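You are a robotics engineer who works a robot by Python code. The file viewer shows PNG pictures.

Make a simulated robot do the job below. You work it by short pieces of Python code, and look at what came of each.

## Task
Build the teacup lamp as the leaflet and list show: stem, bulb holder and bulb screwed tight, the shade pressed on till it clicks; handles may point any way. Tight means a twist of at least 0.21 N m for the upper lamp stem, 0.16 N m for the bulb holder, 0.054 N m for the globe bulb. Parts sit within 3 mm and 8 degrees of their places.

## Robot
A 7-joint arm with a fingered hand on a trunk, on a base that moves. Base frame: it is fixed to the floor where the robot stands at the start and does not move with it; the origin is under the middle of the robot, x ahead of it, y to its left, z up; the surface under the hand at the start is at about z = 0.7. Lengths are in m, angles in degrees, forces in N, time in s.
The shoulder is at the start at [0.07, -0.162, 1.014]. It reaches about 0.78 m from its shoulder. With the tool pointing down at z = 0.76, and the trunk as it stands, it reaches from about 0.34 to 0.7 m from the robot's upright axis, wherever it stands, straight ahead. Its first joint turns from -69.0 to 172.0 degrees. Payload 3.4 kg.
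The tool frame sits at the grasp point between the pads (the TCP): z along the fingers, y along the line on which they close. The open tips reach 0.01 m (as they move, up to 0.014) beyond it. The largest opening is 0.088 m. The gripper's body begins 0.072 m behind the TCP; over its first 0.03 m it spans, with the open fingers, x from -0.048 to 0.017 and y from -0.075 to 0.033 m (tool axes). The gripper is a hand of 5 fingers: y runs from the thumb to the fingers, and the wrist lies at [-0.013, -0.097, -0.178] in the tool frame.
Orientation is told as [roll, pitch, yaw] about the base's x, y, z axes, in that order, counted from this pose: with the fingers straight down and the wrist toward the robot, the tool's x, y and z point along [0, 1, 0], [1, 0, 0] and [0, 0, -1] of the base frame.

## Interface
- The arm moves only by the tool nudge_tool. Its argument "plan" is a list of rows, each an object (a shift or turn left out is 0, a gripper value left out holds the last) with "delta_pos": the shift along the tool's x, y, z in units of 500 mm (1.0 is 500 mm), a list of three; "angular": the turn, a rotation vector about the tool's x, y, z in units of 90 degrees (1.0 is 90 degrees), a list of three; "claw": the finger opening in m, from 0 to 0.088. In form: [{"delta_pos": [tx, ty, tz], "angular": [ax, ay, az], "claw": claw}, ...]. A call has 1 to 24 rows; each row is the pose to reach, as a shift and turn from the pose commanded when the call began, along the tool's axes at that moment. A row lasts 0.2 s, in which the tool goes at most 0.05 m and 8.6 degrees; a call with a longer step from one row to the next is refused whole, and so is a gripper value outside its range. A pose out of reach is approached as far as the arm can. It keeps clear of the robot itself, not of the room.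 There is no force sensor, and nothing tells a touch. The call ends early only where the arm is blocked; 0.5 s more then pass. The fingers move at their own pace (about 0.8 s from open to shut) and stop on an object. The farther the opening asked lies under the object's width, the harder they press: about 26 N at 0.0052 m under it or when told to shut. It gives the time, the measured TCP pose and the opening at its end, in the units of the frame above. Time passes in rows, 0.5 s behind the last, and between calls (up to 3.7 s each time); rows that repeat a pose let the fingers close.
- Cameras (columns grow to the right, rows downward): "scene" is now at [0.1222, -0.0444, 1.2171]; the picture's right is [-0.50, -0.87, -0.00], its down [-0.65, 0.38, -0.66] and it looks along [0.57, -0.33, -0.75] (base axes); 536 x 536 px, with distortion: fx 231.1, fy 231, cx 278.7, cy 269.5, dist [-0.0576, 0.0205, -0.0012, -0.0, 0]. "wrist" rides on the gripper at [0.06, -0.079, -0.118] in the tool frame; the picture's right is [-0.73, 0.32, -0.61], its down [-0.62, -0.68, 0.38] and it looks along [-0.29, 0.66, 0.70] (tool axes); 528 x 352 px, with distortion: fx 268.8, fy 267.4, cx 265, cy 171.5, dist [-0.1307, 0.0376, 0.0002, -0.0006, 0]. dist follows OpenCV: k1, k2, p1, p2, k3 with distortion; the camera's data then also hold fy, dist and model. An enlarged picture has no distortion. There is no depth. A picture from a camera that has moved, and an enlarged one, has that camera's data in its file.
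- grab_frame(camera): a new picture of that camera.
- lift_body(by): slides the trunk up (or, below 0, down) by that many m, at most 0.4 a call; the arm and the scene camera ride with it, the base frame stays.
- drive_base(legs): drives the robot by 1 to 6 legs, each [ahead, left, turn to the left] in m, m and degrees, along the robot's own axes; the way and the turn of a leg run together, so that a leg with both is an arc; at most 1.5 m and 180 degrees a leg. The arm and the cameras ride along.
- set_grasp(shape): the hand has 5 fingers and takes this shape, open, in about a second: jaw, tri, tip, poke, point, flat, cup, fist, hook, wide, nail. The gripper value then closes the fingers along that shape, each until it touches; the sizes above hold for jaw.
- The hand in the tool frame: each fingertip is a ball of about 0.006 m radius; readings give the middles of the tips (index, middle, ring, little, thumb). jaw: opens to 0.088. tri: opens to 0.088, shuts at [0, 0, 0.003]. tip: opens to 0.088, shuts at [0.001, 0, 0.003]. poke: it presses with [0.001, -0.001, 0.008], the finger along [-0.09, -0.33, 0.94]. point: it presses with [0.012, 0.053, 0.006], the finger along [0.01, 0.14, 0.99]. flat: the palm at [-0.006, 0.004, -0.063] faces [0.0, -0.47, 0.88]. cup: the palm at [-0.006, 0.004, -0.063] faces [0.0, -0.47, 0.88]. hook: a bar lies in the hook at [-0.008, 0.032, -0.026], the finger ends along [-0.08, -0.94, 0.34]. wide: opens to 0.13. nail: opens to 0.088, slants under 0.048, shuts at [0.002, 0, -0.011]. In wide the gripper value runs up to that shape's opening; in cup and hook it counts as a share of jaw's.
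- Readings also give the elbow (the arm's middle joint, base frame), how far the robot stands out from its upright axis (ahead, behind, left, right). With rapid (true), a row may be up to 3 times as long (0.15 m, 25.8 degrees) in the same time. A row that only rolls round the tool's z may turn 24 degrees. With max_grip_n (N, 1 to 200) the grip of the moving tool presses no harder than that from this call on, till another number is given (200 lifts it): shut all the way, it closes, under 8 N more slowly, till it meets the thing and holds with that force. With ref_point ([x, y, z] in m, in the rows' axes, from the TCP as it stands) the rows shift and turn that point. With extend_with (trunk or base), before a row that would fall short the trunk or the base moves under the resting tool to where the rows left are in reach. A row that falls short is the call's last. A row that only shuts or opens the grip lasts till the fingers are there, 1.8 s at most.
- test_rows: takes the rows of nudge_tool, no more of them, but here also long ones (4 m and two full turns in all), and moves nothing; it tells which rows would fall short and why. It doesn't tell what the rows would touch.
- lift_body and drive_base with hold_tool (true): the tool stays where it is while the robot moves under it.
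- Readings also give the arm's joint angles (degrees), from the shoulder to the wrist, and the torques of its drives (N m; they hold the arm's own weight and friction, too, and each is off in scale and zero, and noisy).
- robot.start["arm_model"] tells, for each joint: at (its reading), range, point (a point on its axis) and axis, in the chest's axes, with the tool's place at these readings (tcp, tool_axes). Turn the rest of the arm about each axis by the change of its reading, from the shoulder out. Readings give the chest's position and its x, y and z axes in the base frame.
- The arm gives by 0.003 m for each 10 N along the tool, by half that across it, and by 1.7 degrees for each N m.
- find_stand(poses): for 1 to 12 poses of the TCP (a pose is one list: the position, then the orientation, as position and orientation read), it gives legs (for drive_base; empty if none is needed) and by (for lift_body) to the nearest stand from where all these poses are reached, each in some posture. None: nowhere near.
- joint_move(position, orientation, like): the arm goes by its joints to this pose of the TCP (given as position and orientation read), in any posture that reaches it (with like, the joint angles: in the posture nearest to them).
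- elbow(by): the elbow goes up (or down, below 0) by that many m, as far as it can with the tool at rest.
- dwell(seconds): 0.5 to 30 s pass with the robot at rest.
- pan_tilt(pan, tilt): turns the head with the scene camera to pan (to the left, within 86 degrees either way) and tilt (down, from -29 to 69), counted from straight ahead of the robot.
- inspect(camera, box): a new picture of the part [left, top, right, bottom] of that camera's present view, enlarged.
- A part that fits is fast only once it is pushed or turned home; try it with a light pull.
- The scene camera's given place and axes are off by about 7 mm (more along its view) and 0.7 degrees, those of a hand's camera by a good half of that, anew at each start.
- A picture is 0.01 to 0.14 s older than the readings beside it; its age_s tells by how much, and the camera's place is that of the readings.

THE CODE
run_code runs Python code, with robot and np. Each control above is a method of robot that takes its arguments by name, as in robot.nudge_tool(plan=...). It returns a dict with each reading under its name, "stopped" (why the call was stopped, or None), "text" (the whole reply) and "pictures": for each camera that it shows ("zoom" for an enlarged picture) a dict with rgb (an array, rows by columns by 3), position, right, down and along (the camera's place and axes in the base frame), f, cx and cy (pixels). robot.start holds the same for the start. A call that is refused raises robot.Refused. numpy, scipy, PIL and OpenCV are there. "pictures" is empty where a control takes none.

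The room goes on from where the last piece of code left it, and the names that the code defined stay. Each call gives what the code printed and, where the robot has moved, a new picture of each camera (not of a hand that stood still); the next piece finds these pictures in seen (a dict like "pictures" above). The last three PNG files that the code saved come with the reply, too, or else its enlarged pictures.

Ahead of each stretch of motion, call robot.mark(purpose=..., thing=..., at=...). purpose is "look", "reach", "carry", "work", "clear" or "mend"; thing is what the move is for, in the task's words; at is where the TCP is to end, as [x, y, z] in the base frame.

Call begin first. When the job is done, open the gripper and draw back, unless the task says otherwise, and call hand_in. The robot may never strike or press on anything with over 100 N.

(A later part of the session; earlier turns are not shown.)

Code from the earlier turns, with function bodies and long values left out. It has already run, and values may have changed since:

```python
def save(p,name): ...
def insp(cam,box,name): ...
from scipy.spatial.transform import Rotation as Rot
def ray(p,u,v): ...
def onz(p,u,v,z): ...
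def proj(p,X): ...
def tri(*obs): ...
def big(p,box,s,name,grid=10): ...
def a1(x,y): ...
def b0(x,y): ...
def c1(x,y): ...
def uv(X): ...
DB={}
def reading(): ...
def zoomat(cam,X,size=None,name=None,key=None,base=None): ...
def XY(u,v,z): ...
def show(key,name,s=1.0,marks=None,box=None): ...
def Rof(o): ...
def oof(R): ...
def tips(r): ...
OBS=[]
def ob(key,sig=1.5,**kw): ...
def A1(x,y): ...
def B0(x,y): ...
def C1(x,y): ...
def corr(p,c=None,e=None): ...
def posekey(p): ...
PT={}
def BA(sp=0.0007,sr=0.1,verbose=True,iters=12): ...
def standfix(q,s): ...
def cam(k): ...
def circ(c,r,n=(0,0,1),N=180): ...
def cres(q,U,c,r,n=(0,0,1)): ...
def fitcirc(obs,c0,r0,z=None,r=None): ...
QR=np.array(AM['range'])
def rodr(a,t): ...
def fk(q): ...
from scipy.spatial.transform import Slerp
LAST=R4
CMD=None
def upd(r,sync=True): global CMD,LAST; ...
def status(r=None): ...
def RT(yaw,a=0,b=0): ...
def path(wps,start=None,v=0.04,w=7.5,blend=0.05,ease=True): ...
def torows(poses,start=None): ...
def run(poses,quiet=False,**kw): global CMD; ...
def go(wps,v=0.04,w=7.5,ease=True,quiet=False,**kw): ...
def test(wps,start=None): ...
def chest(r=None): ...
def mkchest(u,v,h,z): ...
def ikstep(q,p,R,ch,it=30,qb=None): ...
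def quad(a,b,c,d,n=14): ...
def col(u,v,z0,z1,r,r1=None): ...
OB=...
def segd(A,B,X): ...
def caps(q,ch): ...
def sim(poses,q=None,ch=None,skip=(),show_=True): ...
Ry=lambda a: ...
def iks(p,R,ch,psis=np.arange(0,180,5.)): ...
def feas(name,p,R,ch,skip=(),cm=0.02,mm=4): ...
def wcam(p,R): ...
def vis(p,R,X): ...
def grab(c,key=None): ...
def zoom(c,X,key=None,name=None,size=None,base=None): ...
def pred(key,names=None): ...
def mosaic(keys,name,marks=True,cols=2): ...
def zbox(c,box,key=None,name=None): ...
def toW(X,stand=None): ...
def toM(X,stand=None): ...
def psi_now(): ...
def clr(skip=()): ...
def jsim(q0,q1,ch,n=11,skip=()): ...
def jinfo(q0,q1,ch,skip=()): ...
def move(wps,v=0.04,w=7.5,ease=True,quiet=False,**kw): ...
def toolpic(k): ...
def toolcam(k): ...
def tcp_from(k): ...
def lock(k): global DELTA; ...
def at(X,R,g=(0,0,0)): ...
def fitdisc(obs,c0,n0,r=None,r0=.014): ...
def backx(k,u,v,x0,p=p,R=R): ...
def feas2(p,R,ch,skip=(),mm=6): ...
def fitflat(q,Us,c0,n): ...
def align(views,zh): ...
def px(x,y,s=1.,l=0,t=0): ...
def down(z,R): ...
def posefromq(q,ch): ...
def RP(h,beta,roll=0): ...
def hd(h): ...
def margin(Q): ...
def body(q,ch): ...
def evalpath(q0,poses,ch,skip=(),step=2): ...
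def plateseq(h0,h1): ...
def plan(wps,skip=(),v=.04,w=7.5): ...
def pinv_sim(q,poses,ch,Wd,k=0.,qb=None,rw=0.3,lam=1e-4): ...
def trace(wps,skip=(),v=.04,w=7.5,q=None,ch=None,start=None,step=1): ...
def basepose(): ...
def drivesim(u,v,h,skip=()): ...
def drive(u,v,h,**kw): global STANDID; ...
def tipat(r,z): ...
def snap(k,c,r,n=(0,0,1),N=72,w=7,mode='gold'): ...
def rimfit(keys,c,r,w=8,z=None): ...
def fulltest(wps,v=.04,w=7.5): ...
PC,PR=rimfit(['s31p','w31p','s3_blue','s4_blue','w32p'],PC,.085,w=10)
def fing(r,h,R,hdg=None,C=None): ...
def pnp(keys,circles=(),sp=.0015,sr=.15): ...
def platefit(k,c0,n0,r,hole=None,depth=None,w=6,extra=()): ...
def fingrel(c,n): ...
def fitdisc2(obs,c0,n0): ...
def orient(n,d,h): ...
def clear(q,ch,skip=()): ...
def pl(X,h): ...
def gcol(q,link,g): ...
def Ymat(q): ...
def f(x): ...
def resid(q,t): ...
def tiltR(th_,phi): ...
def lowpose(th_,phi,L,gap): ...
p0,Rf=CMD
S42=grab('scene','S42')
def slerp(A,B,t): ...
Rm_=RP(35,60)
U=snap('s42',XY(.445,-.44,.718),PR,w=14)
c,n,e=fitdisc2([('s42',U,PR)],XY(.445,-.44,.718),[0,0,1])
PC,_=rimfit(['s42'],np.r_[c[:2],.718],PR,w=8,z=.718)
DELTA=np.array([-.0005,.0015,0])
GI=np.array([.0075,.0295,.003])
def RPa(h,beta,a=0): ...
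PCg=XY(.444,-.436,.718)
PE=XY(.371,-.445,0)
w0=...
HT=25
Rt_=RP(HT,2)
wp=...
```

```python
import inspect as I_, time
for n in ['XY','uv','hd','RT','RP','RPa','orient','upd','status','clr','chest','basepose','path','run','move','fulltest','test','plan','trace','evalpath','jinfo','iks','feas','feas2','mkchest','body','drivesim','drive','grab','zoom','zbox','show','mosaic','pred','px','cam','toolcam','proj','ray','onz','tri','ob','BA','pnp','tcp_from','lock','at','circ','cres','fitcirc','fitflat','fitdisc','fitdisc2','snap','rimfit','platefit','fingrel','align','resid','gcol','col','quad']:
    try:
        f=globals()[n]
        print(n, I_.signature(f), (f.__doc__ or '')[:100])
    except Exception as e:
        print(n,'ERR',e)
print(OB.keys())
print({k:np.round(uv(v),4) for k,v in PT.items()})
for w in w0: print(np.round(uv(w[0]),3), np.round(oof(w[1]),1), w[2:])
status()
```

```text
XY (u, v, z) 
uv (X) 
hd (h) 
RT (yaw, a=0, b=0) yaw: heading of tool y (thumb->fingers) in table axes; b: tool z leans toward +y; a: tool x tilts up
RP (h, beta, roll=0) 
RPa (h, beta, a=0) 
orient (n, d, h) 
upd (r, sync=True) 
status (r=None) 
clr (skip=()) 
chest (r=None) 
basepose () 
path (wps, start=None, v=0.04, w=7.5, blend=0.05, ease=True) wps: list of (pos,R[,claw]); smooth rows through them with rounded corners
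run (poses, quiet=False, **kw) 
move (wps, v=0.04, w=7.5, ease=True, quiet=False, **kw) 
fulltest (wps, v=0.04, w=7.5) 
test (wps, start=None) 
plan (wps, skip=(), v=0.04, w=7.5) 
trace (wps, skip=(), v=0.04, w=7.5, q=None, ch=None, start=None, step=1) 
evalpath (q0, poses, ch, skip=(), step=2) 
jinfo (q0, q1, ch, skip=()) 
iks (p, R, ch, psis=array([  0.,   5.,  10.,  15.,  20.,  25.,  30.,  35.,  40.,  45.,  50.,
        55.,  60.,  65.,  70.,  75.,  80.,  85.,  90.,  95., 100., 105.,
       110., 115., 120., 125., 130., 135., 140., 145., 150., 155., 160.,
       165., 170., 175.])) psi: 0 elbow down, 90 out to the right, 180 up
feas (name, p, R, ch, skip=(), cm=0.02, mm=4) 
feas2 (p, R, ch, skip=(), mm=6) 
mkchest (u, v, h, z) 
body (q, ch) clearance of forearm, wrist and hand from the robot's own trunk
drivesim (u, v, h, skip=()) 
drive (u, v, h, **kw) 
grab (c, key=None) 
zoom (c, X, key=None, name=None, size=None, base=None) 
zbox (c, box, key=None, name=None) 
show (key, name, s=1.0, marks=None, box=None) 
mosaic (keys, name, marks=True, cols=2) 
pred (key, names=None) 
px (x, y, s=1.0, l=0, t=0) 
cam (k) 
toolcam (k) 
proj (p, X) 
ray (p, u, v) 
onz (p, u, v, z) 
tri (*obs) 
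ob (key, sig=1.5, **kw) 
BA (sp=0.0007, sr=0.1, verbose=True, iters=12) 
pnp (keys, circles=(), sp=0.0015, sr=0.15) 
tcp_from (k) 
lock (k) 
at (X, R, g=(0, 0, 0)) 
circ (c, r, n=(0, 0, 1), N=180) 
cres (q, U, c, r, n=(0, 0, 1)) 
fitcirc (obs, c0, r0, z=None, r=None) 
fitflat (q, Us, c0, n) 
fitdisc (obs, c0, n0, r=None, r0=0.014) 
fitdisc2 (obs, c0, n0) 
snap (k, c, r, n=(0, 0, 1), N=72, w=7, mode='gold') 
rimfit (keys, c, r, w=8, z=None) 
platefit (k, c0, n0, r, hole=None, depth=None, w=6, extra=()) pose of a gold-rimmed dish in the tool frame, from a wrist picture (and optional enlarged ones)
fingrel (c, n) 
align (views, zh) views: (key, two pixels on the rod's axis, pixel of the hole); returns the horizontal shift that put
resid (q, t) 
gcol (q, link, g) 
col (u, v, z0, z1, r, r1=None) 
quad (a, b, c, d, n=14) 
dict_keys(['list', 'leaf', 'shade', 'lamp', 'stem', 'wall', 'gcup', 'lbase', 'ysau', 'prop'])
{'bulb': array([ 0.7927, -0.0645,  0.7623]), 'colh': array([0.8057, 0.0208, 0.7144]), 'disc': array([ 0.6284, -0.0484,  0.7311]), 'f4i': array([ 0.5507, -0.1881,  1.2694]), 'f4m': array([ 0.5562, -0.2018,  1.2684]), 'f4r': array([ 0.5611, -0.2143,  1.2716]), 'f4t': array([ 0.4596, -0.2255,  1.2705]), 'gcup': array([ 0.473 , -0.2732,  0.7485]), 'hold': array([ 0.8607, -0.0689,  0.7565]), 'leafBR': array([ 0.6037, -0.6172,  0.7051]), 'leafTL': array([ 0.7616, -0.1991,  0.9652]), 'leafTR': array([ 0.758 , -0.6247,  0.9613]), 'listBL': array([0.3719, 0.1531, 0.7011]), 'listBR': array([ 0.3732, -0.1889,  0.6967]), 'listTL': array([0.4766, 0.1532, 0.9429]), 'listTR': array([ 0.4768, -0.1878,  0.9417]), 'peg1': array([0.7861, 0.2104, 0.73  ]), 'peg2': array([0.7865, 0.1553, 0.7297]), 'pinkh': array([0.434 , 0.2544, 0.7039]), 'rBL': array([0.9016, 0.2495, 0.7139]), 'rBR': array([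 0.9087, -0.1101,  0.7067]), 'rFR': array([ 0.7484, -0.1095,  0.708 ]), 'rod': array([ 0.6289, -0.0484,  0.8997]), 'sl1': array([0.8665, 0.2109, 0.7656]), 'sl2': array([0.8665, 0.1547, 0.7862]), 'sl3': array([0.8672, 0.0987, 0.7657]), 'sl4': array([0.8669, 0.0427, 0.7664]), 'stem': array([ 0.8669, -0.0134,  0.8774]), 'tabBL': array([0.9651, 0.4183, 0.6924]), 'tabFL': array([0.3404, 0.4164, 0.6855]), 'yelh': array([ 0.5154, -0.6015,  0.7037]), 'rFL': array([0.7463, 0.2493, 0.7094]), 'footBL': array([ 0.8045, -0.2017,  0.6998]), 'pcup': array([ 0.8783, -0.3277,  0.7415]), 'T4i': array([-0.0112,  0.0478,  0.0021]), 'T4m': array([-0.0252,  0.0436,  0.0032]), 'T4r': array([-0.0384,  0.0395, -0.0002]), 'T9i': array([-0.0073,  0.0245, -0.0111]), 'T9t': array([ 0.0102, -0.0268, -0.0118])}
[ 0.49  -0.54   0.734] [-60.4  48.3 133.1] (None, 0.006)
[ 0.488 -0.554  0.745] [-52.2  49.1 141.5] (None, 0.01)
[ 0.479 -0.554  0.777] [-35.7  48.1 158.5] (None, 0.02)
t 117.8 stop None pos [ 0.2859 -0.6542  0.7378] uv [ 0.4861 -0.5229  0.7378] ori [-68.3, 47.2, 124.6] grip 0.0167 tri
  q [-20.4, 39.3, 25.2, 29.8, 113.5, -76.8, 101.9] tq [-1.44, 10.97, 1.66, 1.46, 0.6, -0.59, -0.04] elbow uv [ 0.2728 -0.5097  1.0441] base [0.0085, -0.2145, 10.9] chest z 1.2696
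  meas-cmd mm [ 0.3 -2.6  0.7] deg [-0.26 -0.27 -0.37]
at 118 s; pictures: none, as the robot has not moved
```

```python
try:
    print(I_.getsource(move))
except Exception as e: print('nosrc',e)
import dis
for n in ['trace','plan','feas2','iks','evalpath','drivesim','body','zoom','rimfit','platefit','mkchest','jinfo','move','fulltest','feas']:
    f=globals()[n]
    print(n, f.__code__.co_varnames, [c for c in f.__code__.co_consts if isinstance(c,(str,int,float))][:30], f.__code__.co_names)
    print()
grab('scene','cur_s'); grab('wrist','cur_w')
show('cur_s','a.png',2.0); show('cur_w','b.png',2.0)
```

```text
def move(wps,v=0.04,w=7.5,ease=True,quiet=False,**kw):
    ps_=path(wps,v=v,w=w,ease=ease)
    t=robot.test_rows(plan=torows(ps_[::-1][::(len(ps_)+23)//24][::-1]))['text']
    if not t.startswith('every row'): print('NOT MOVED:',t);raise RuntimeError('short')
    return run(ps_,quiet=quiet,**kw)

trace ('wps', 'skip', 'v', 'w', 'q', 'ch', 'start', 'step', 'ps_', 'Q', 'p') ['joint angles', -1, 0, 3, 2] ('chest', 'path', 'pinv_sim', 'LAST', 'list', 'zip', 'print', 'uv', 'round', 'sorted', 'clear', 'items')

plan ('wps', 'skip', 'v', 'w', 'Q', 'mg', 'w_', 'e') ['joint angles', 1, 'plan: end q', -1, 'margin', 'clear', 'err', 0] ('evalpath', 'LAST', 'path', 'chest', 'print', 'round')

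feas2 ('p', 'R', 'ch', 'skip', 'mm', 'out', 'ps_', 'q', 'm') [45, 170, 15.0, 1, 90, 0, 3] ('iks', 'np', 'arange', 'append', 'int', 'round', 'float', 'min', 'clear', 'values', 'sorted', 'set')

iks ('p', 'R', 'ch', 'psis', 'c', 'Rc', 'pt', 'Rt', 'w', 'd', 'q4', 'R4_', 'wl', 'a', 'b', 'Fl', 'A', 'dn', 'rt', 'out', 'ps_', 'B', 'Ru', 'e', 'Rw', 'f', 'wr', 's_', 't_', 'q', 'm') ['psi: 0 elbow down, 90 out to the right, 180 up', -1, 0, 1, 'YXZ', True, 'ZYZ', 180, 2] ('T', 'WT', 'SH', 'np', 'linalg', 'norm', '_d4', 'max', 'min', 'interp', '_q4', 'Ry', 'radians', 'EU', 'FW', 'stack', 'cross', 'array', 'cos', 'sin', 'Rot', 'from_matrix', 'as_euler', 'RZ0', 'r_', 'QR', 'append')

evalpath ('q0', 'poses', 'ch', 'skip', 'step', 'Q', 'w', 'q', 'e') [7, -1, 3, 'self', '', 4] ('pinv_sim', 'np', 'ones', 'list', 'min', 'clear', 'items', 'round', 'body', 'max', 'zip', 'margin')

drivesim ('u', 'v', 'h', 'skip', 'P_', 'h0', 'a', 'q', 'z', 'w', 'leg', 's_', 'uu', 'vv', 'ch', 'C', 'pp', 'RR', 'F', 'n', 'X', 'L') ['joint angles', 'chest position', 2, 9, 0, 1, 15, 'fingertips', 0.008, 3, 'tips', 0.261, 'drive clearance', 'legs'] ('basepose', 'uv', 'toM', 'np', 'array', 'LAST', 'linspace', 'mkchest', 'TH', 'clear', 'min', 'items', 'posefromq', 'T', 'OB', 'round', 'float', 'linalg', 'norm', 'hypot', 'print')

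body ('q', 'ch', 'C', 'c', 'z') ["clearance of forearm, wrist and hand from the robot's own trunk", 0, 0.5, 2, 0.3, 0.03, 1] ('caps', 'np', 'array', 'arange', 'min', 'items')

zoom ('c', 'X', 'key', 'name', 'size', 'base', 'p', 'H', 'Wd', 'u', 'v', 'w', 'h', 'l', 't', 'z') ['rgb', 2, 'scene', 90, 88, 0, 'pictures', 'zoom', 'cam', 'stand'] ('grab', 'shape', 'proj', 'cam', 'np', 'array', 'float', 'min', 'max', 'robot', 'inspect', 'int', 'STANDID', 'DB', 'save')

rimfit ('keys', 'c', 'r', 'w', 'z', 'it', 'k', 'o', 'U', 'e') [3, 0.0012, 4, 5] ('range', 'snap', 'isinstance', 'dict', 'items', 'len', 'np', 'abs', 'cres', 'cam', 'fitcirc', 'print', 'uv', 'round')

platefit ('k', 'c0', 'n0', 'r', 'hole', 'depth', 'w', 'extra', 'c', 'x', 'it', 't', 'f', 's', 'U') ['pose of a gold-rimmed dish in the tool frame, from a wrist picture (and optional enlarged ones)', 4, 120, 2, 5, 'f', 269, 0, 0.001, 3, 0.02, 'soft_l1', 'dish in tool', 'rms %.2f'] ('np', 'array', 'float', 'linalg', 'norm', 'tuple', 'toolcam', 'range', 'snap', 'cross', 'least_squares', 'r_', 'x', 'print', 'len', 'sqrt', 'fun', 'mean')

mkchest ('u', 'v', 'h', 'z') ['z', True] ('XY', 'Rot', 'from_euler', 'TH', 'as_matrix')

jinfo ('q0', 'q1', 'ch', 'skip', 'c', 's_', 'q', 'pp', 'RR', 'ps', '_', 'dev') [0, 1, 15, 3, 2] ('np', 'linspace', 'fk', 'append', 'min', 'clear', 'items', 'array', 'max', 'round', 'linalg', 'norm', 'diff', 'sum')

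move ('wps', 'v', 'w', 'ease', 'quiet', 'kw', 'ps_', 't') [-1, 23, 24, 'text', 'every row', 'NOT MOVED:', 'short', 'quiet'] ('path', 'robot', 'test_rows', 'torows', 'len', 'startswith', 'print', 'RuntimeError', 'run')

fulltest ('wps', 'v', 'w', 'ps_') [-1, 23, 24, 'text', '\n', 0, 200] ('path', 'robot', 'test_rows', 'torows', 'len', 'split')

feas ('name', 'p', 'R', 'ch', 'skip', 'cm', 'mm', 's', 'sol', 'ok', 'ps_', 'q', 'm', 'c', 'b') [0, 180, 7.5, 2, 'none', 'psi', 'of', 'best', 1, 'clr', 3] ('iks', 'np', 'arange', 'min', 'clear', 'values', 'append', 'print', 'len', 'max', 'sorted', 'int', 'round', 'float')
at 118 s; pictures: a.png, b.png
```

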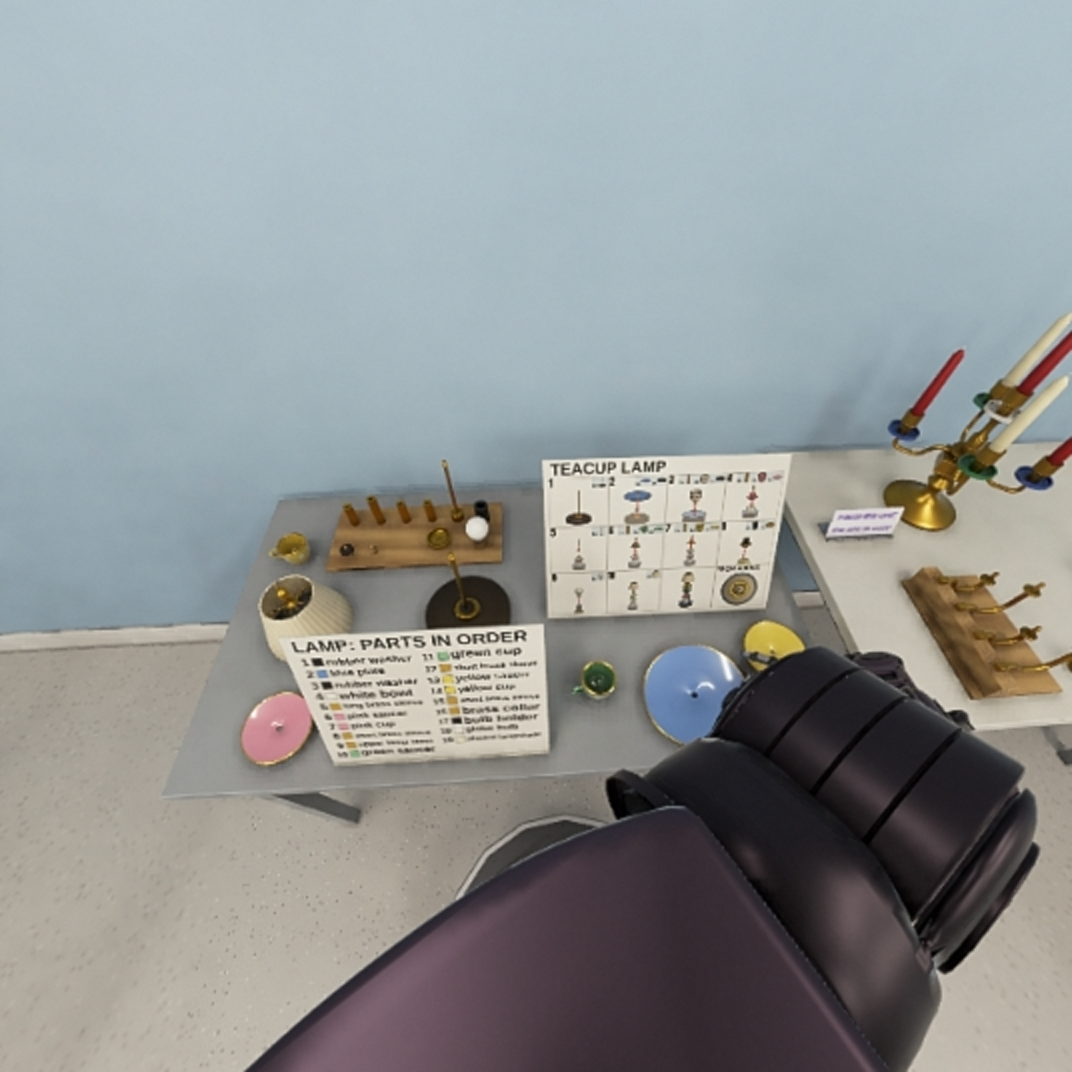

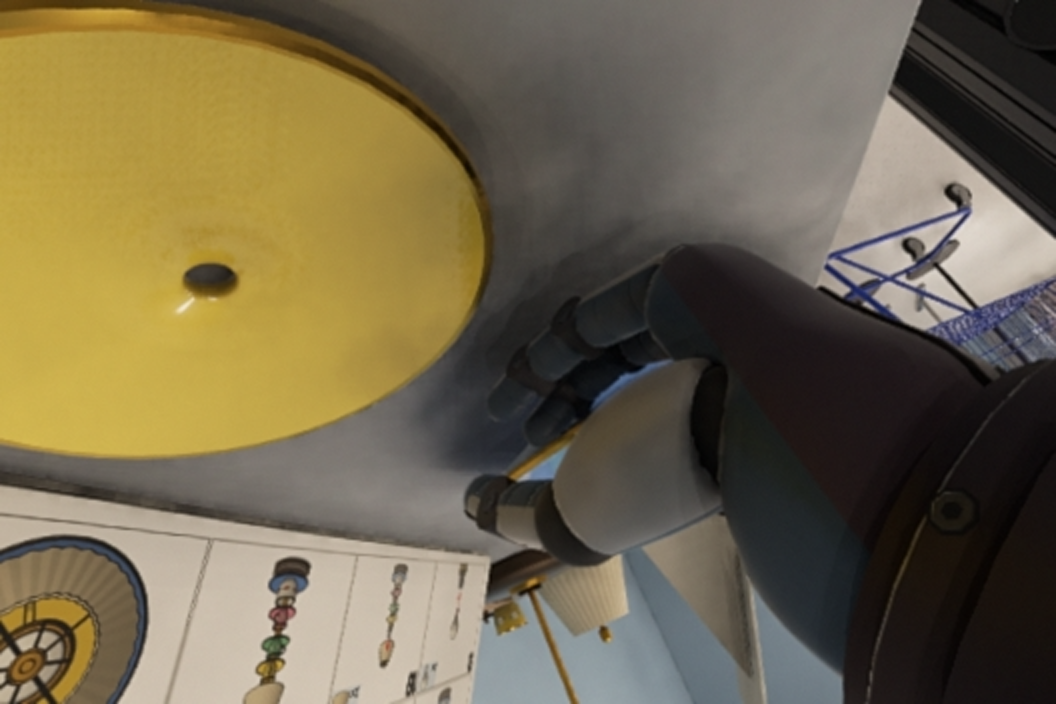

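```python
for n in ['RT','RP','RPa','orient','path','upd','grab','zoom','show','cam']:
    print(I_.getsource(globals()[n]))
robot.mark(purpose='mend',thing='blue plate',at=[float(x) for x in w0[-1][0]])
move(w0)
grab('scene','pl_s');grab('wrist','pl_w')
zoom('scene',XY(.444,-.436,.715),'pl_z',name='a.png',base='pl_s',size=90)
show('pl_w','b.png',2.0)
```

```text
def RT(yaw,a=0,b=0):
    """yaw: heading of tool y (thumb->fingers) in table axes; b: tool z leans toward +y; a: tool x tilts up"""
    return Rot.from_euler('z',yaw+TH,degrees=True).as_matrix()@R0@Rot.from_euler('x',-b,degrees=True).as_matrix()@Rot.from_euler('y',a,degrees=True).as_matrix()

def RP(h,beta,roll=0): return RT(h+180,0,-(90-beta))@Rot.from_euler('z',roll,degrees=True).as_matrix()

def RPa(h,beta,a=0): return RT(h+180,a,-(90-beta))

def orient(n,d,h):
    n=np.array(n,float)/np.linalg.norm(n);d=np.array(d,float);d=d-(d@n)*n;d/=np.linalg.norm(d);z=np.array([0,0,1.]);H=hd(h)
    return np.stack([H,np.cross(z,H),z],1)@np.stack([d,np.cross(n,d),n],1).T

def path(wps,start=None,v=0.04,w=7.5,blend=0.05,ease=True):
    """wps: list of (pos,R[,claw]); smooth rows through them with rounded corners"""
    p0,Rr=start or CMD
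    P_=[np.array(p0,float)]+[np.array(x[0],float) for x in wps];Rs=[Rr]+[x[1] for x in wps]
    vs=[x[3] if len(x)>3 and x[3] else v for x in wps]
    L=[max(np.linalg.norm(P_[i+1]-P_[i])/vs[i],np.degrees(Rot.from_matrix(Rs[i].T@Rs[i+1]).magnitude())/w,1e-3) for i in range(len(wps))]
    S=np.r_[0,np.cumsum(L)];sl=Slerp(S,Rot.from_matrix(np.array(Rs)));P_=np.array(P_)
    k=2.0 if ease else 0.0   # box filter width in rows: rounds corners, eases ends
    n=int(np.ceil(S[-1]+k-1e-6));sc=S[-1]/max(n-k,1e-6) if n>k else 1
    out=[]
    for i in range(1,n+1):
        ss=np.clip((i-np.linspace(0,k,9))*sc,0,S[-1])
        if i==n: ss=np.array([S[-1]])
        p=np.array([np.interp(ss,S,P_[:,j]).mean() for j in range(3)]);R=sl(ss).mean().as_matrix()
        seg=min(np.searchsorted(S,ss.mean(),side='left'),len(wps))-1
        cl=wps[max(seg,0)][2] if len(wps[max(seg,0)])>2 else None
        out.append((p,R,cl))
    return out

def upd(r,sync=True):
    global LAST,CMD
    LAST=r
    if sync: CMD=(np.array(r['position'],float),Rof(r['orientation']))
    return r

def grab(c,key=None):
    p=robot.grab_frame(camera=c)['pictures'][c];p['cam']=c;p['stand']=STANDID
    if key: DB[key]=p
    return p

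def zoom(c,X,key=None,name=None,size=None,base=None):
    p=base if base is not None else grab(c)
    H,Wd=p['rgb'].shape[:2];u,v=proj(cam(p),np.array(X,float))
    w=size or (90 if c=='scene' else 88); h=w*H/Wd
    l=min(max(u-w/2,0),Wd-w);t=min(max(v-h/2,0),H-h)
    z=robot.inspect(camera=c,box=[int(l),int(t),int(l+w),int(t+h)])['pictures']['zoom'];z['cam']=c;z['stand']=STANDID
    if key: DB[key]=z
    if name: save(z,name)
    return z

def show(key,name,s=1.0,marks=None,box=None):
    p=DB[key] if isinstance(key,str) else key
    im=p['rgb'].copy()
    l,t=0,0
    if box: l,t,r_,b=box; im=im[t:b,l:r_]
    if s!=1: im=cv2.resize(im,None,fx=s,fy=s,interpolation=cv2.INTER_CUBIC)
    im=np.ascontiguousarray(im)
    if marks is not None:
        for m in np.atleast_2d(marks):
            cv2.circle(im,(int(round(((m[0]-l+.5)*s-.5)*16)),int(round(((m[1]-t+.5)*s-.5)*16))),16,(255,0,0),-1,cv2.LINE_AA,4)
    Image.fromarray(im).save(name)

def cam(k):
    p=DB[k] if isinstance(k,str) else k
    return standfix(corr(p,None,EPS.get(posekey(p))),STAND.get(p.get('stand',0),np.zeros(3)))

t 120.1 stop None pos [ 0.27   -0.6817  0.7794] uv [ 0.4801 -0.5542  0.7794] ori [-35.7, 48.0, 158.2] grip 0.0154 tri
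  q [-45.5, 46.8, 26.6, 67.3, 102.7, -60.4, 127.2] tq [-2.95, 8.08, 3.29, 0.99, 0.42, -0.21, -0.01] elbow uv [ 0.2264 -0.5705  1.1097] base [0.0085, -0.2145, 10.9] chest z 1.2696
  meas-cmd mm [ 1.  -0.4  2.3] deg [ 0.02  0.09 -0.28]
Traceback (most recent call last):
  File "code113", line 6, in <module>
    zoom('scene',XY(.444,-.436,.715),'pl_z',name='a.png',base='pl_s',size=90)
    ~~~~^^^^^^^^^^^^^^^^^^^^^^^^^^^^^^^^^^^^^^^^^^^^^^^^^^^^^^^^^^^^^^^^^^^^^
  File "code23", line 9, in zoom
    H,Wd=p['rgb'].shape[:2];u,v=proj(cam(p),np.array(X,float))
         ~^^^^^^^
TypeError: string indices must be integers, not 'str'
at 120 s; pictures: scene, wrist
```

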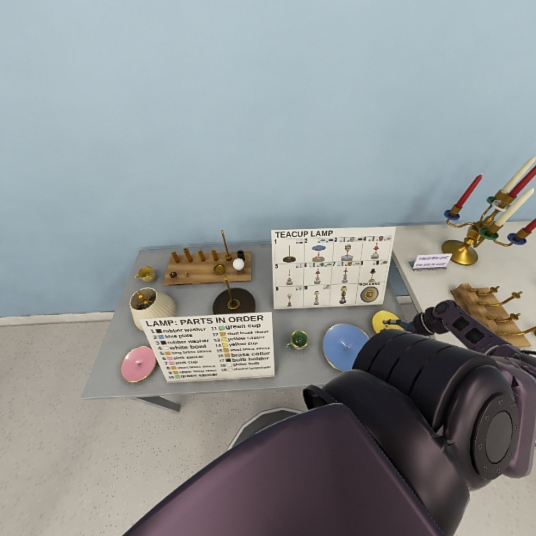

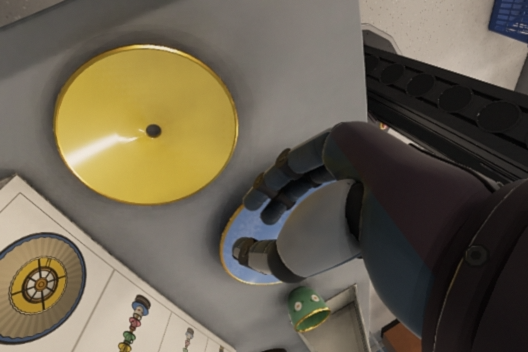

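```python
zoom('scene',XY(.444,-.436,.715),'pl_z',name='a.png',base=DB['pl_s'],size=90)
PC,rr=rimfit(['pl_z'],XY(.444,-.436,.718),.085,w=20,z=.718)
PC,rr=rimfit(['pl_z'],PC,.085,w=8,z=.718)
show('pl_z','a.png',1.5,marks=np.vstack([proj(cam('pl_z'),circ(PC,rr,N=36)),proj(cam('pl_z'),PC-[0,0,.013])]))
ys,rr=rimfit(['pl_w'],XY(.5155,-.602,.7136),.056,w=6,z=.7136)
print(LAST['fingertips'])
```

```text
{'pl_z': 47} [ 0.445  -0.4361  0.718 ] 0.0847 0.00013
{'pl_z': 47} [ 0.445  -0.4361  0.718 ] 0.0847 0.00013
{'pl_w': 2} [ 0.5171 -0.5964  0.7136] 0.0562 0.0
[[0.0075, 0.0145, 0.0033], [-0.0081, 0.0144, 0.0044], [-0.0214, -0.0056, -0.0463], [-0.0295, -0.0066, -0.0517], [0.0002, -0.015, 0.0034]]
at 120 s; pictures: a.png
```

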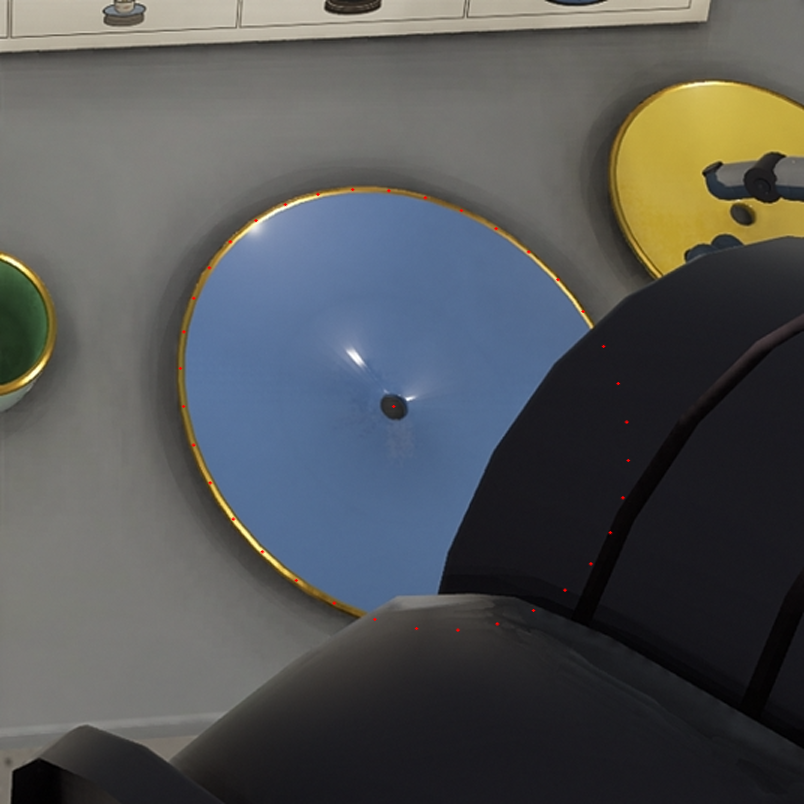

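```python
def okq(p,R,ch,mm=8,psis=np.arange(30,170,15.)):
    return [(ps_,q,m) for ps_,q,m in iks(p,R,ch,psis) if m>=mm and 10<q[1]<90]
ROD=XY(.6286,-.0485,0)
GP=np.array([-.012,-.006,.053])
PE=XY(.365,-.445,.705)
def trayposes(h0):
    o=[]
    for c,h,back in ((PE,h0,.05),(PE,h0,0),(XY(.40,-.44,.78),h0+8,0),(XY(.52,-.42,.85),48,0),(XY(.60,-.30,.918),60,0),(XY(.622,-.17,.925),66,0),(ROD+[0,0,.918],68,0),(ROD+[0,0,.74],68,0)):
        R=RP(h,0);o.append((c-R@GP-back*R[:,2],R))
    return o
TP=trayposes(30)
res=[]
t0=time.time()
for z in (1.1,1.19,1.27):
  for u in (-.1,-.04,.02,.08,.14):
    for v in (-.38,-.32,-.26,-.2,-.14):
      for h in (-15,0,15,30):
        ch=mkchest(u,v,h,z);ms=[]
        for p,R in (TP[0],TP[6],TP[7],TP[3]):
            s=okq(p,R,ch)
            if not s: break
            ms.append(max(min(x[2],x[1][1]) for x in s))
        else: res.append((round(min(ms)),u,v,h,z))
print(time.time()-t0,len(res));print(sorted(res)[::-1][:40])
```

```text
5.64699649810791 42
[(22, 0.02, -0.14, 0, 1.1), (21, 0.08, -0.14, 0, 1.19), (21, 0.02, -0.14, 15, 1.19), (20, -0.04, -0.14, 15, 1.1), (18, -0.04, -0.14, 30, 1.19), (18, -0.1, -0.14, 30, 1.1), (17, 0.14, -0.14, 0, 1.19), (17, 0.14, -0.2, 15, 1.27), (17, 0.08, -0.2, 30, 1.27), (17, 0.02, -0.2, 15, 1.19), (16, 0.14, -0.14, 0, 1.27), (16, 0.08, -0.14, 0, 1.1), (15, 0.14, -0.14, -15, 1.1), (15, 0.08, -0.14, 15, 1.27), (15, 0.08, -0.14, 15, 1.19), (15, -0.04, -0.2, 15, 1.1), (14, 0.14, -0.14, 15, 1.19), (14, 0.14, -0.2, 0, 1.19), (14, 0.08, -0.2, 15, 1.27), (14, 0.02, -0.14, 30, 1.19), (14, 0.02, -0.2, 0, 1.1), (14, -0.04, -0.2, 30, 1.19), (13, 0.08, -0.2, 0, 1.19), (13, 0.02, -0.26, 15, 1.19), (12, 0.14, -0.26, 15, 1.27), (12, 0.08, -0.2, 15, 1.19), (12, 0.02, -0.14, 15, 1.1), (12, -0.1, -0.2, 30, 1.1), (11, 0.14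, -0.14, -15, 1.19), (11, 0.14, -0.2, -15, 1.1), (11, 0.08, -0.14, -15, 1.1), (11, -0.04, -0.26, 15, 1.1), (10, 0.14, -0.14, 30, 1.19), (10, 0.14, -0.26, 0, 1.19), (10, 0.08, -0.14, 30, 1.19), (10, 0.08, -0.2, 0, 1.1), (9, 0.14, -0.14, 0, 1.1), (9, 0.08, -0.26, 30, 1.27), (9, 0.02, -0.2, 15, 1.1), (9, 0.02, -0.38, 30, 1.19)]
at 120 s; pictures: none, as the robot has not moved
```

```python
ch=chest()
for h0 in (25,30,35,40):
  TP=trayposes(h0);print('h0',h0)
  for ps_,q,m in okq(*TP[0],ch,mm=4,psis=np.arange(0,180,10.)):
    Q,mg,w_,e=evalpath(q,path(TP[1:],start=TP[0],v=.04),ch,('lamp','lbase'),2)
    print('  psi',ps_,q.round(),'m',round(m),'| path margin',mg,'minq2',Q[:,1].min().round(),'maxq2',Q[:,1].max().round(),w_,e,Q[-1].round())
print(QR)
```

```text
h0 25
  psi 130.0 [ -45.   11.   22.   44.  -20.   55. -152.] m 20 | path margin 6 minq2 11.0 maxq2 77.0 (0.014, 'leaf', 'cam') 0.0001 [  19.   30.  -47.   47.  -45.   22. -106.]
  psi 140.0 [ -46.   14.   13.   44.   -8.   54. -156.] m 16 | path margin 4 minq2 14.0 maxq2 78.0 (0.014, 'leaf', 'cam') 0.0002 [  22.   31.  -55.   47.  -32.   20. -113.]
  psi 150.0 [ -46.   18.    4.   44.    4.   54. -161.] m 11 | path margin 3 minq2 18.0 maxq2 80.0 (0.014, 'leaf', 'cam') 0.0002 [  24.   32.  -61.   47.  -21.   19. -119.]
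  psi 160.0 [ -46.   21.   -6.   44.   16.   55. -166.] m 6 | path margin 2 minq2 22.0 maxq2 81.0 (0.014, 'leaf', 'cam') 0.0002 [  25.   33.  -65.   47.  -13.   19. -124.]
  psi 170.0 [ -46.   25.  -15.   44. -152.  -56.    9.] m 12 | path margin -25 minq2 25.0 maxq2 83.0 (0.014, 'leaf', 'cam') 0.0002 [  26.   33.  -67.   47. -189.  -19.   54.]
h0 30
  psi 110.0 [-40.  10.  38.  37. 138. -64.  34.] m 17 | path margin 10 minq2 9.0 maxq2 71.0 (0.014, 'leaf', 'cam') 0.0001 [ 15.  25. -29.  47. 111. -28.  83.]
  psi 110.0 [ -40.   10.   38.   37.  -42.   64. -146.] m 17 | path margin 12 minq2 9.0 maxq2 71.0 (0.014, 'leaf', 'cam') 0.0002 [ 15.  25. -29.  47. -69.  28. -97.]
  psi 120.0 [-41.  13.  29.  37. 149. -62.  31.] m 15 | path margin 9 minq2 12.0 maxq2 75.0 (0.014, 'leaf', 'cam') 0.0001 [ 17.  27. -36.  47. 121. -26.  80.]
  psi 120.0 [ -41.   13.   29.   37.  -31.   62. -149.] m 19 | path margin 9 minq2 12.0 maxq2 75.0 (0.014, 'leaf', 'cam') 0.0002 [  17.   27.  -36.   47.  -59.   26. -100.]
  psi 130.0 [-43.  15.  19.  37. 160. -60.  27.] m 4 | path margin 3 minq2 15.0 maxq2 77.0 (0.014, 'leaf', 'cam') 0.0001 [ 19.  30. -47.  47. 135. -22.  74.]
  psi 130.0 [ -43.   15.   19.   37.  -20.   60. -153.] m 19 | path margin 6 minq2 15.0 maxq2 77.0 (0.014, 'leaf', 'cam') 0.0001 [  19.   30.  -47.   47.  -45.   22. -106.]
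  psi 140.0 [ -43.   18.   10.   37.   -9.   59. -156.] m 16 | path margin 4 minq2 18.0 maxq2 78.0 (0.014, 'leaf', 'cam') 0.0002 [  22.   31.  -55.   47.  -32.   20. -113.]
  psi 150.0 [ -44.   21.    1.   37.    3.   59. -160.] m 12 | path margin 3 minq2 21.0 maxq2 80.0 (0.014, 'leaf', 'cam') 0.0002 [  24.   32.  -61.   47.  -21.   19. -119.]
  psi 160.0 [ -43.   24.   -9.   37.   14.   60. -164.] m 8 | path margin 2 minq2 24.0 maxq2 81.0 (0.014, 'leaf', 'cam') 0.0002 [  25.   33.  -65.   47.  -13.   19. -124.]
  psi 170.0 [ -43.   27.  -19.   37. -155.  -61.   12.] m 9 | path margin -25 minq2 27.0 maxq2 83.0 (0.014, 'leaf', 'cam') 0.0002 [  26.   33.  -68.   47. -189.  -19.   53.]
h0 35
  psi 80.0 [-32.  11.  63.  27. 108. -76.  35.] m 5 | path margin 7 minq2 4.0 maxq2 28.0 (0.014, 'leaf', 'cam') 0.0002 [ 12.  12.   7.  47.  76. -44.  85.]
  psi 80.0 [ -32.   11.   63.   27.  -72.   76. -145.] m 5 | path margin 7 minq2 4.0 maxq2 28.0 (0.014, 'leaf', 'cam') 0.0002 [  12.   12.    7.   47. -104.   44.  -95.]
  psi 90.0 [-33.  13.  54.  27. 118. -73.  34.] m 8 | path margin 10 minq2 7.0 maxq2 39.0 (0.014, 'leaf', 'cam') 0.0001 [ 12.  16.  -5.  47.  87. -39.  86.]
  psi 90.0 [ -33.   13.   54.   27.  -62.   73. -146.] m 8 | path margin 10 minq2 7.0 maxq2 39.0 (0.014, 'leaf', 'cam') 0.0001 [ 12.  16.  -5.  47. -93.  39. -94.]
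  psi 100.0 [-35.  14.  44.  27. 128. -71.  32.] m 10 | path margin 13 minq2 10.0 maxq2 56.0 (0.014, 'leaf', 'cam') 0.0002 [ 13.  21. -18.  47.  99. -33.  86.]
  psi 100.0 [ -35.   14.   44.   27.  -52.   71. -148.] m 10 | path margin 13 minq2 10.0 maxq2 56.0 (0.014, 'leaf', 'cam') 0.0002 [ 13.  21. -18.  47. -81.  33. -94.]
  psi 110.0 [-37.  16.  35.  27. 138. -69.  30.] m 12 | path margin 8 minq2 13.0 maxq2 72.0 (0.014, 'leaf', 'cam') 0.0001 [ 15.  25. -30.  47. 113. -28.  83.]
  psi 110.0 [ -37.   16.   35.   27.  -42.   69. -150.] m 12 | path margin 12 minq2 13.0 maxq2 71.0 (0.014, 'leaf', 'cam') 0.0001 [ 15.  25. -30.  47. -67.  28. -97.]
  psi 120.0 [-38.  18.  25.  27. 149. -68.  28.] m 13 | path margin 9 minq2 16.0 maxq2 76.0 (0.014, 'leaf', 'cam') 0.0001 [ 17.  27. -37.  47. 122. -25.  80.]
  psi 120.0 [ -38.   18.   25.   27.  -31.   68. -152.] m 13 | path margin 9 minq2 16.0 maxq2 76.0 (0.014, 'leaf', 'cam') 0.0001 [  17.   27.  -37.   47.  -58.   25. -100.]
  psi 130.0 [-39.  20.  16.  27. 159. -67.  26.] m 5 | path margin 2 minq2 19.0 maxq2 77.0 (0.014, 'leaf', 'cam') 0.0001 [ 20.  30. -47.  47. 136. -22.  73.]
  psi 130.0 [ -39.   20.   16.   27.  -21.   67. -154.] m 14 | path margin 6 minq2 19.0 maxq2 77.0 (0.014, 'leaf', 'cam') 0.0001 [  20.   30.  -47.   47.  -44.   22. -107.]
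  psi 140.0 [ -39.   22.    6.   27.  -10.   66. -157.] m 15 | path margin 4 minq2 22.0 maxq2 78.0 (0.014, 'leaf', 'cam') 0.0002 [  22.   31.  -55.   47.  -31.   20. -113.]
  psi 150.0 [ -39.   24.   -4.   27.    1.   66. -160.] m 12 | path margin 3 minq2 24.0 maxq2 80.0 (0.014, 'leaf', 'cam') 0.0002 [  24.   32.  -61.   47.  -21.   19. -119.]
  psi 160.0 [ -39.   26.  -13.   27.   12.   66. -162.] m 10 | path margin 2 minq2 27.0 maxq2 82.0 (0.014, 'leaf', 'cam') 0.0002 [  25.   33.  -65.   47.  -13.   19. -124.]
  psi 170.0 [ -38.   28.  -24.   27. -157.  -67.   15.] m 7 | path margin -24 minq2 29.0 maxq2 84.0 (0.014, 'leaf', 'cam') 0.0002 [  26.   33.  -68.   47. -188.  -19.   53.]
  psi 170.0 [ -38.   28.  -24.   27.   23.   67. -165.] m 7 | path margin 1 minq2 29.0 maxq2 83.0 (0.014, 'leaf', 'cam') 0.0002 [  26.   33.  -68.   47.   -8.   19. -127.]
h0 40
[[ -66.  170.]
 [ -23.  147.]
 [-147.  147.]
 [   2.  144.]
 [-164.  164.]
 [ -81.   81.]
 [-172.  172.]]
at 120 s; pictures: none, as the robot has not moved
```

```python
GI=np.array([.0075,.0295,.003])
Rd=RPa(45,50,-30)
H=np.r_[PC[:2],.705]
w1=[(H+[0,0,.05]-Rd@GI-.02*hd(80),slerp(CMD[1],Rd,.7),.046),(H+[0,0,.018]-Rd@GI,Rd,.046,.02)]
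w2=[(H+[0,0,.002]-Rd@GI,Rd),(PE+[0,0,.002]-Rd@GI,Rd)]
trace(w1+w2,step=2);print(fulltest(w1+w2))
```

```text
[ 0.477 -0.547  0.777] [-45.  47.  25.  67. 102. -61. 126.] [(0.041, 'ysau', 'tips'), (0.141, 'leaf', 'tips')]
[ 0.466 -0.502  0.778] [-46.  49.  21.  77.  96. -60. 129.] [(0.064, 'ysau', 'tips'), (0.151, 'leaf', 'tips')]
[ 0.455 -0.452  0.777] [-44.  53.  13.  86.  89. -61. 133.] [(0.102, 'ysau', 'palm1'), (0.137, 'gcup', 'tips')]
[ 0.453 -0.425  0.752] [-32.  54.   0.  82.  83. -65. 129.] [(0.095, 'ysau', 'palm1'), (0.104, 'gcup', 'tips')]
[ 0.412 -0.424  0.731] [-36.  52.  -2.  84.  80. -61. 127.] [(0.101, 'ysau', 'palm1'), (0.112, 'gcup', 'tips')]
[ 0.375 -0.428  0.731] [-43.  51.   0.  89.  79. -57. 128.] [(0.112, 'ysau', 'cam'), (0.133, 'gcup', 'tips')]
every row is in reach
at 120 s; pictures: scene, wrist
```

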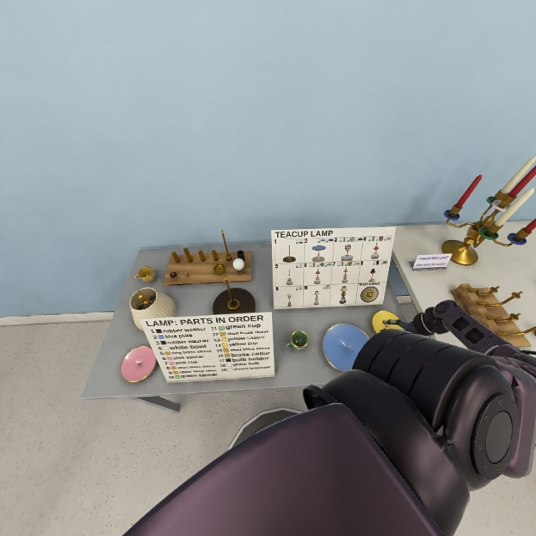

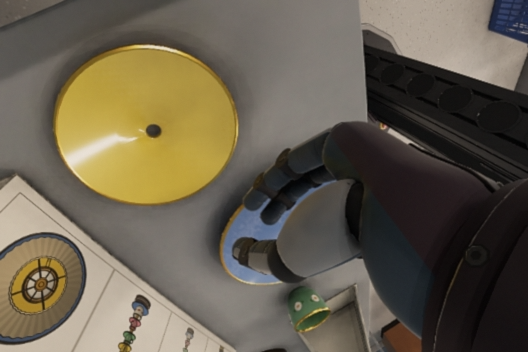

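```python
robot.mark(purpose='reach',thing='blue plate',at=[float(x) for x in w1[-1][0]])
move(w1)
grab('wrist','d_w');grab('scene','d_s')
F=np.array(LAST['position'])+np.array(LAST['fingertips'])@Rof(LAST['orientation']).T
print(np.array(LAST['fingertips'])[[0,1,4]]);print([uv(f).round(4) for f in F])
c_,r_=rimfit(['d_w'],PC,.085,w=8,z=.718)
show('d_w','a.png',2,marks=np.vstack([proj(cam('d_w'),circ(PC,.085,N=36)),proj(cam('d_w'),H),proj(cam('d_w'),F)]))
```

```text
t 122.9 stop None pos [ 0.2925 -0.5478  0.7472] uv [ 0.4571 -0.4203  0.7472] ori [-29.5, 39.8, -154.3] grip 0.0454 tri
  q [-28.4, 54.8, -3.2, 81.1, 81.8, -65.8, 128.0] tq [0.96, 9.33, 2.72, 1.29, 0.31, -0.23, -0.07] elbow uv [ 0.2931 -0.5513  1.0999] base [0.0085, -0.2145, 10.9] chest z 1.2704
  meas-cmd mm [ 2.2 -1.7  0.4] deg [-0.43  0.01 -0.32]
[[ 0.0071  0.0294  0.0038]
 [-0.0088  0.0294  0.0051]
 [-0.0002 -0.0305  0.0032]]
[array([ 0.4473, -0.4363,  0.7232]), array([ 0.434 , -0.4291,  0.7283]), array([ 0.4401, -0.4433,  0.7898]), array([ 0.4336, -0.4435,  0.7972]), array([ 0.4737, -0.4013,  0.7647])]
{'d_w': 36} [ 0.4447 -0.4362  0.718 ] 0.0861 0.0001
at 123 s; pictures: scene, wrist, a.png
```

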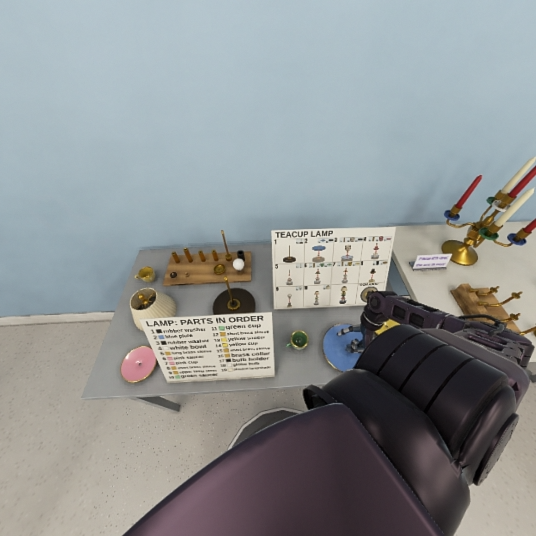

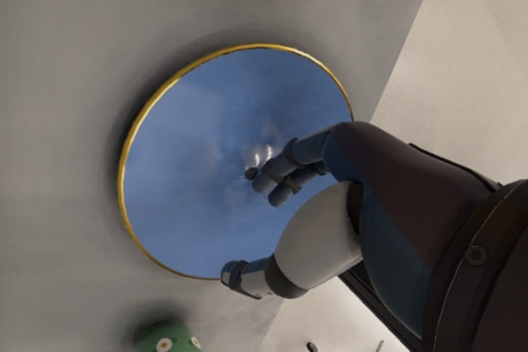

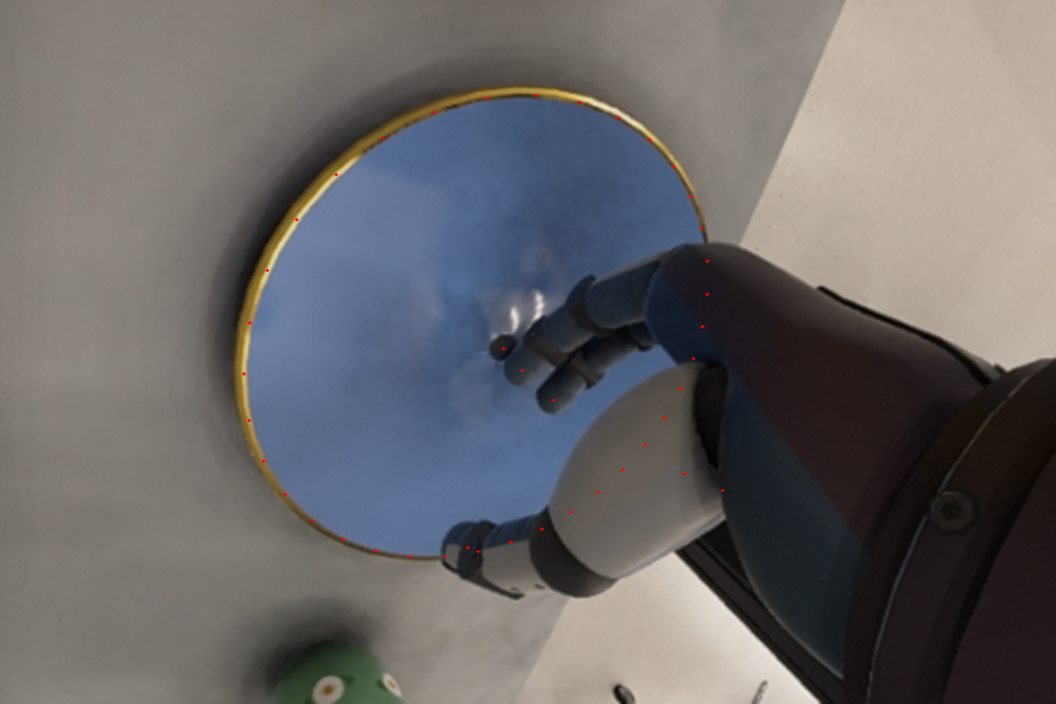

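```python
q=cam('d_w')
for x,y in ((843,2),(790,130),(745,240),(555,600),(515,690)):
    print(uv(onz(q,*px(x,y,2),.6995)).round(4))
Hc=H.copy()
w2=[(Hc+[0,0,.0015]-Rd@GI,Rd,None,.008),(PE+XY(.001,0,.0015)-Rd@GI,Rd,None,.014)]
robot.mark(purpose='work',thing='blue plate',at=[float(x) for x in w2[-1][0]])
move(w2[:1],quiet=True);move(w2[1:])
grab('wrist','d_w');grab('scene','d_s')
F=np.array(LAST['position'])+np.array(LAST['fingertips'])@Rof(LAST['orientation']).T
print(np.array(LAST['fingertips'])[[0,1,4]]);print([uv(f).round(4) for f in F])
c_,r_=rimfit(['d_w'],np.r_[F[0][:2],.718],.085,w=10,z=.718)
show('d_w','a.png',2,marks=np.vstack([proj(cam('d_w'),circ(c_,.085,N=36)),proj(cam('d_w'),F)]))
```

```text
[ 0.3421 -0.6121  0.6995]
[ 0.3407 -0.5555  0.6995]
[ 0.3383 -0.5043  0.6995]
[ 0.3507 -0.29    0.6995]
[ 0.3456 -0.2108  0.6995]
t 126.6 stop None pos [ 0.2165 -0.5313  0.7317] uv [ 0.3799 -0.4299  0.7317] ori [-29.2, 40.1, -153.9] grip 0.0439 tri
  q [-43.2, 51.8, 0.1, 89.1, 78.7, -56.8, 128.8] tq [-4.4, 5.2, -0.38, 0.42, -0.17, -0.73, 0.05] elbow uv [ 0.2483 -0.5693  1.1086] base [0.0085, -0.2146, 10.9] chest z 1.2697
  meas-cmd mm [ 3.6 -2.9  1.4] deg [-0.51 -0.36 -0.11]
[[ 0.0068  0.0271  0.0034]
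 [-0.0088  0.0294  0.0051]
 [-0.0002 -0.0305  0.0032]]
[array([ 0.3713, -0.4448,  0.7094]), array([ 0.357 , -0.4387,  0.7126]), array([ 0.3627, -0.4529,  0.7742]), array([ 0.3562, -0.4532,  0.7815]), array([ 0.3963, -0.4108,  0.7493])]
{'d_w': 35} [ 0.374  -0.4441  0.718 ] 0.0854 0.00015
at 127 s; pictures: scene, wrist, a.png
```

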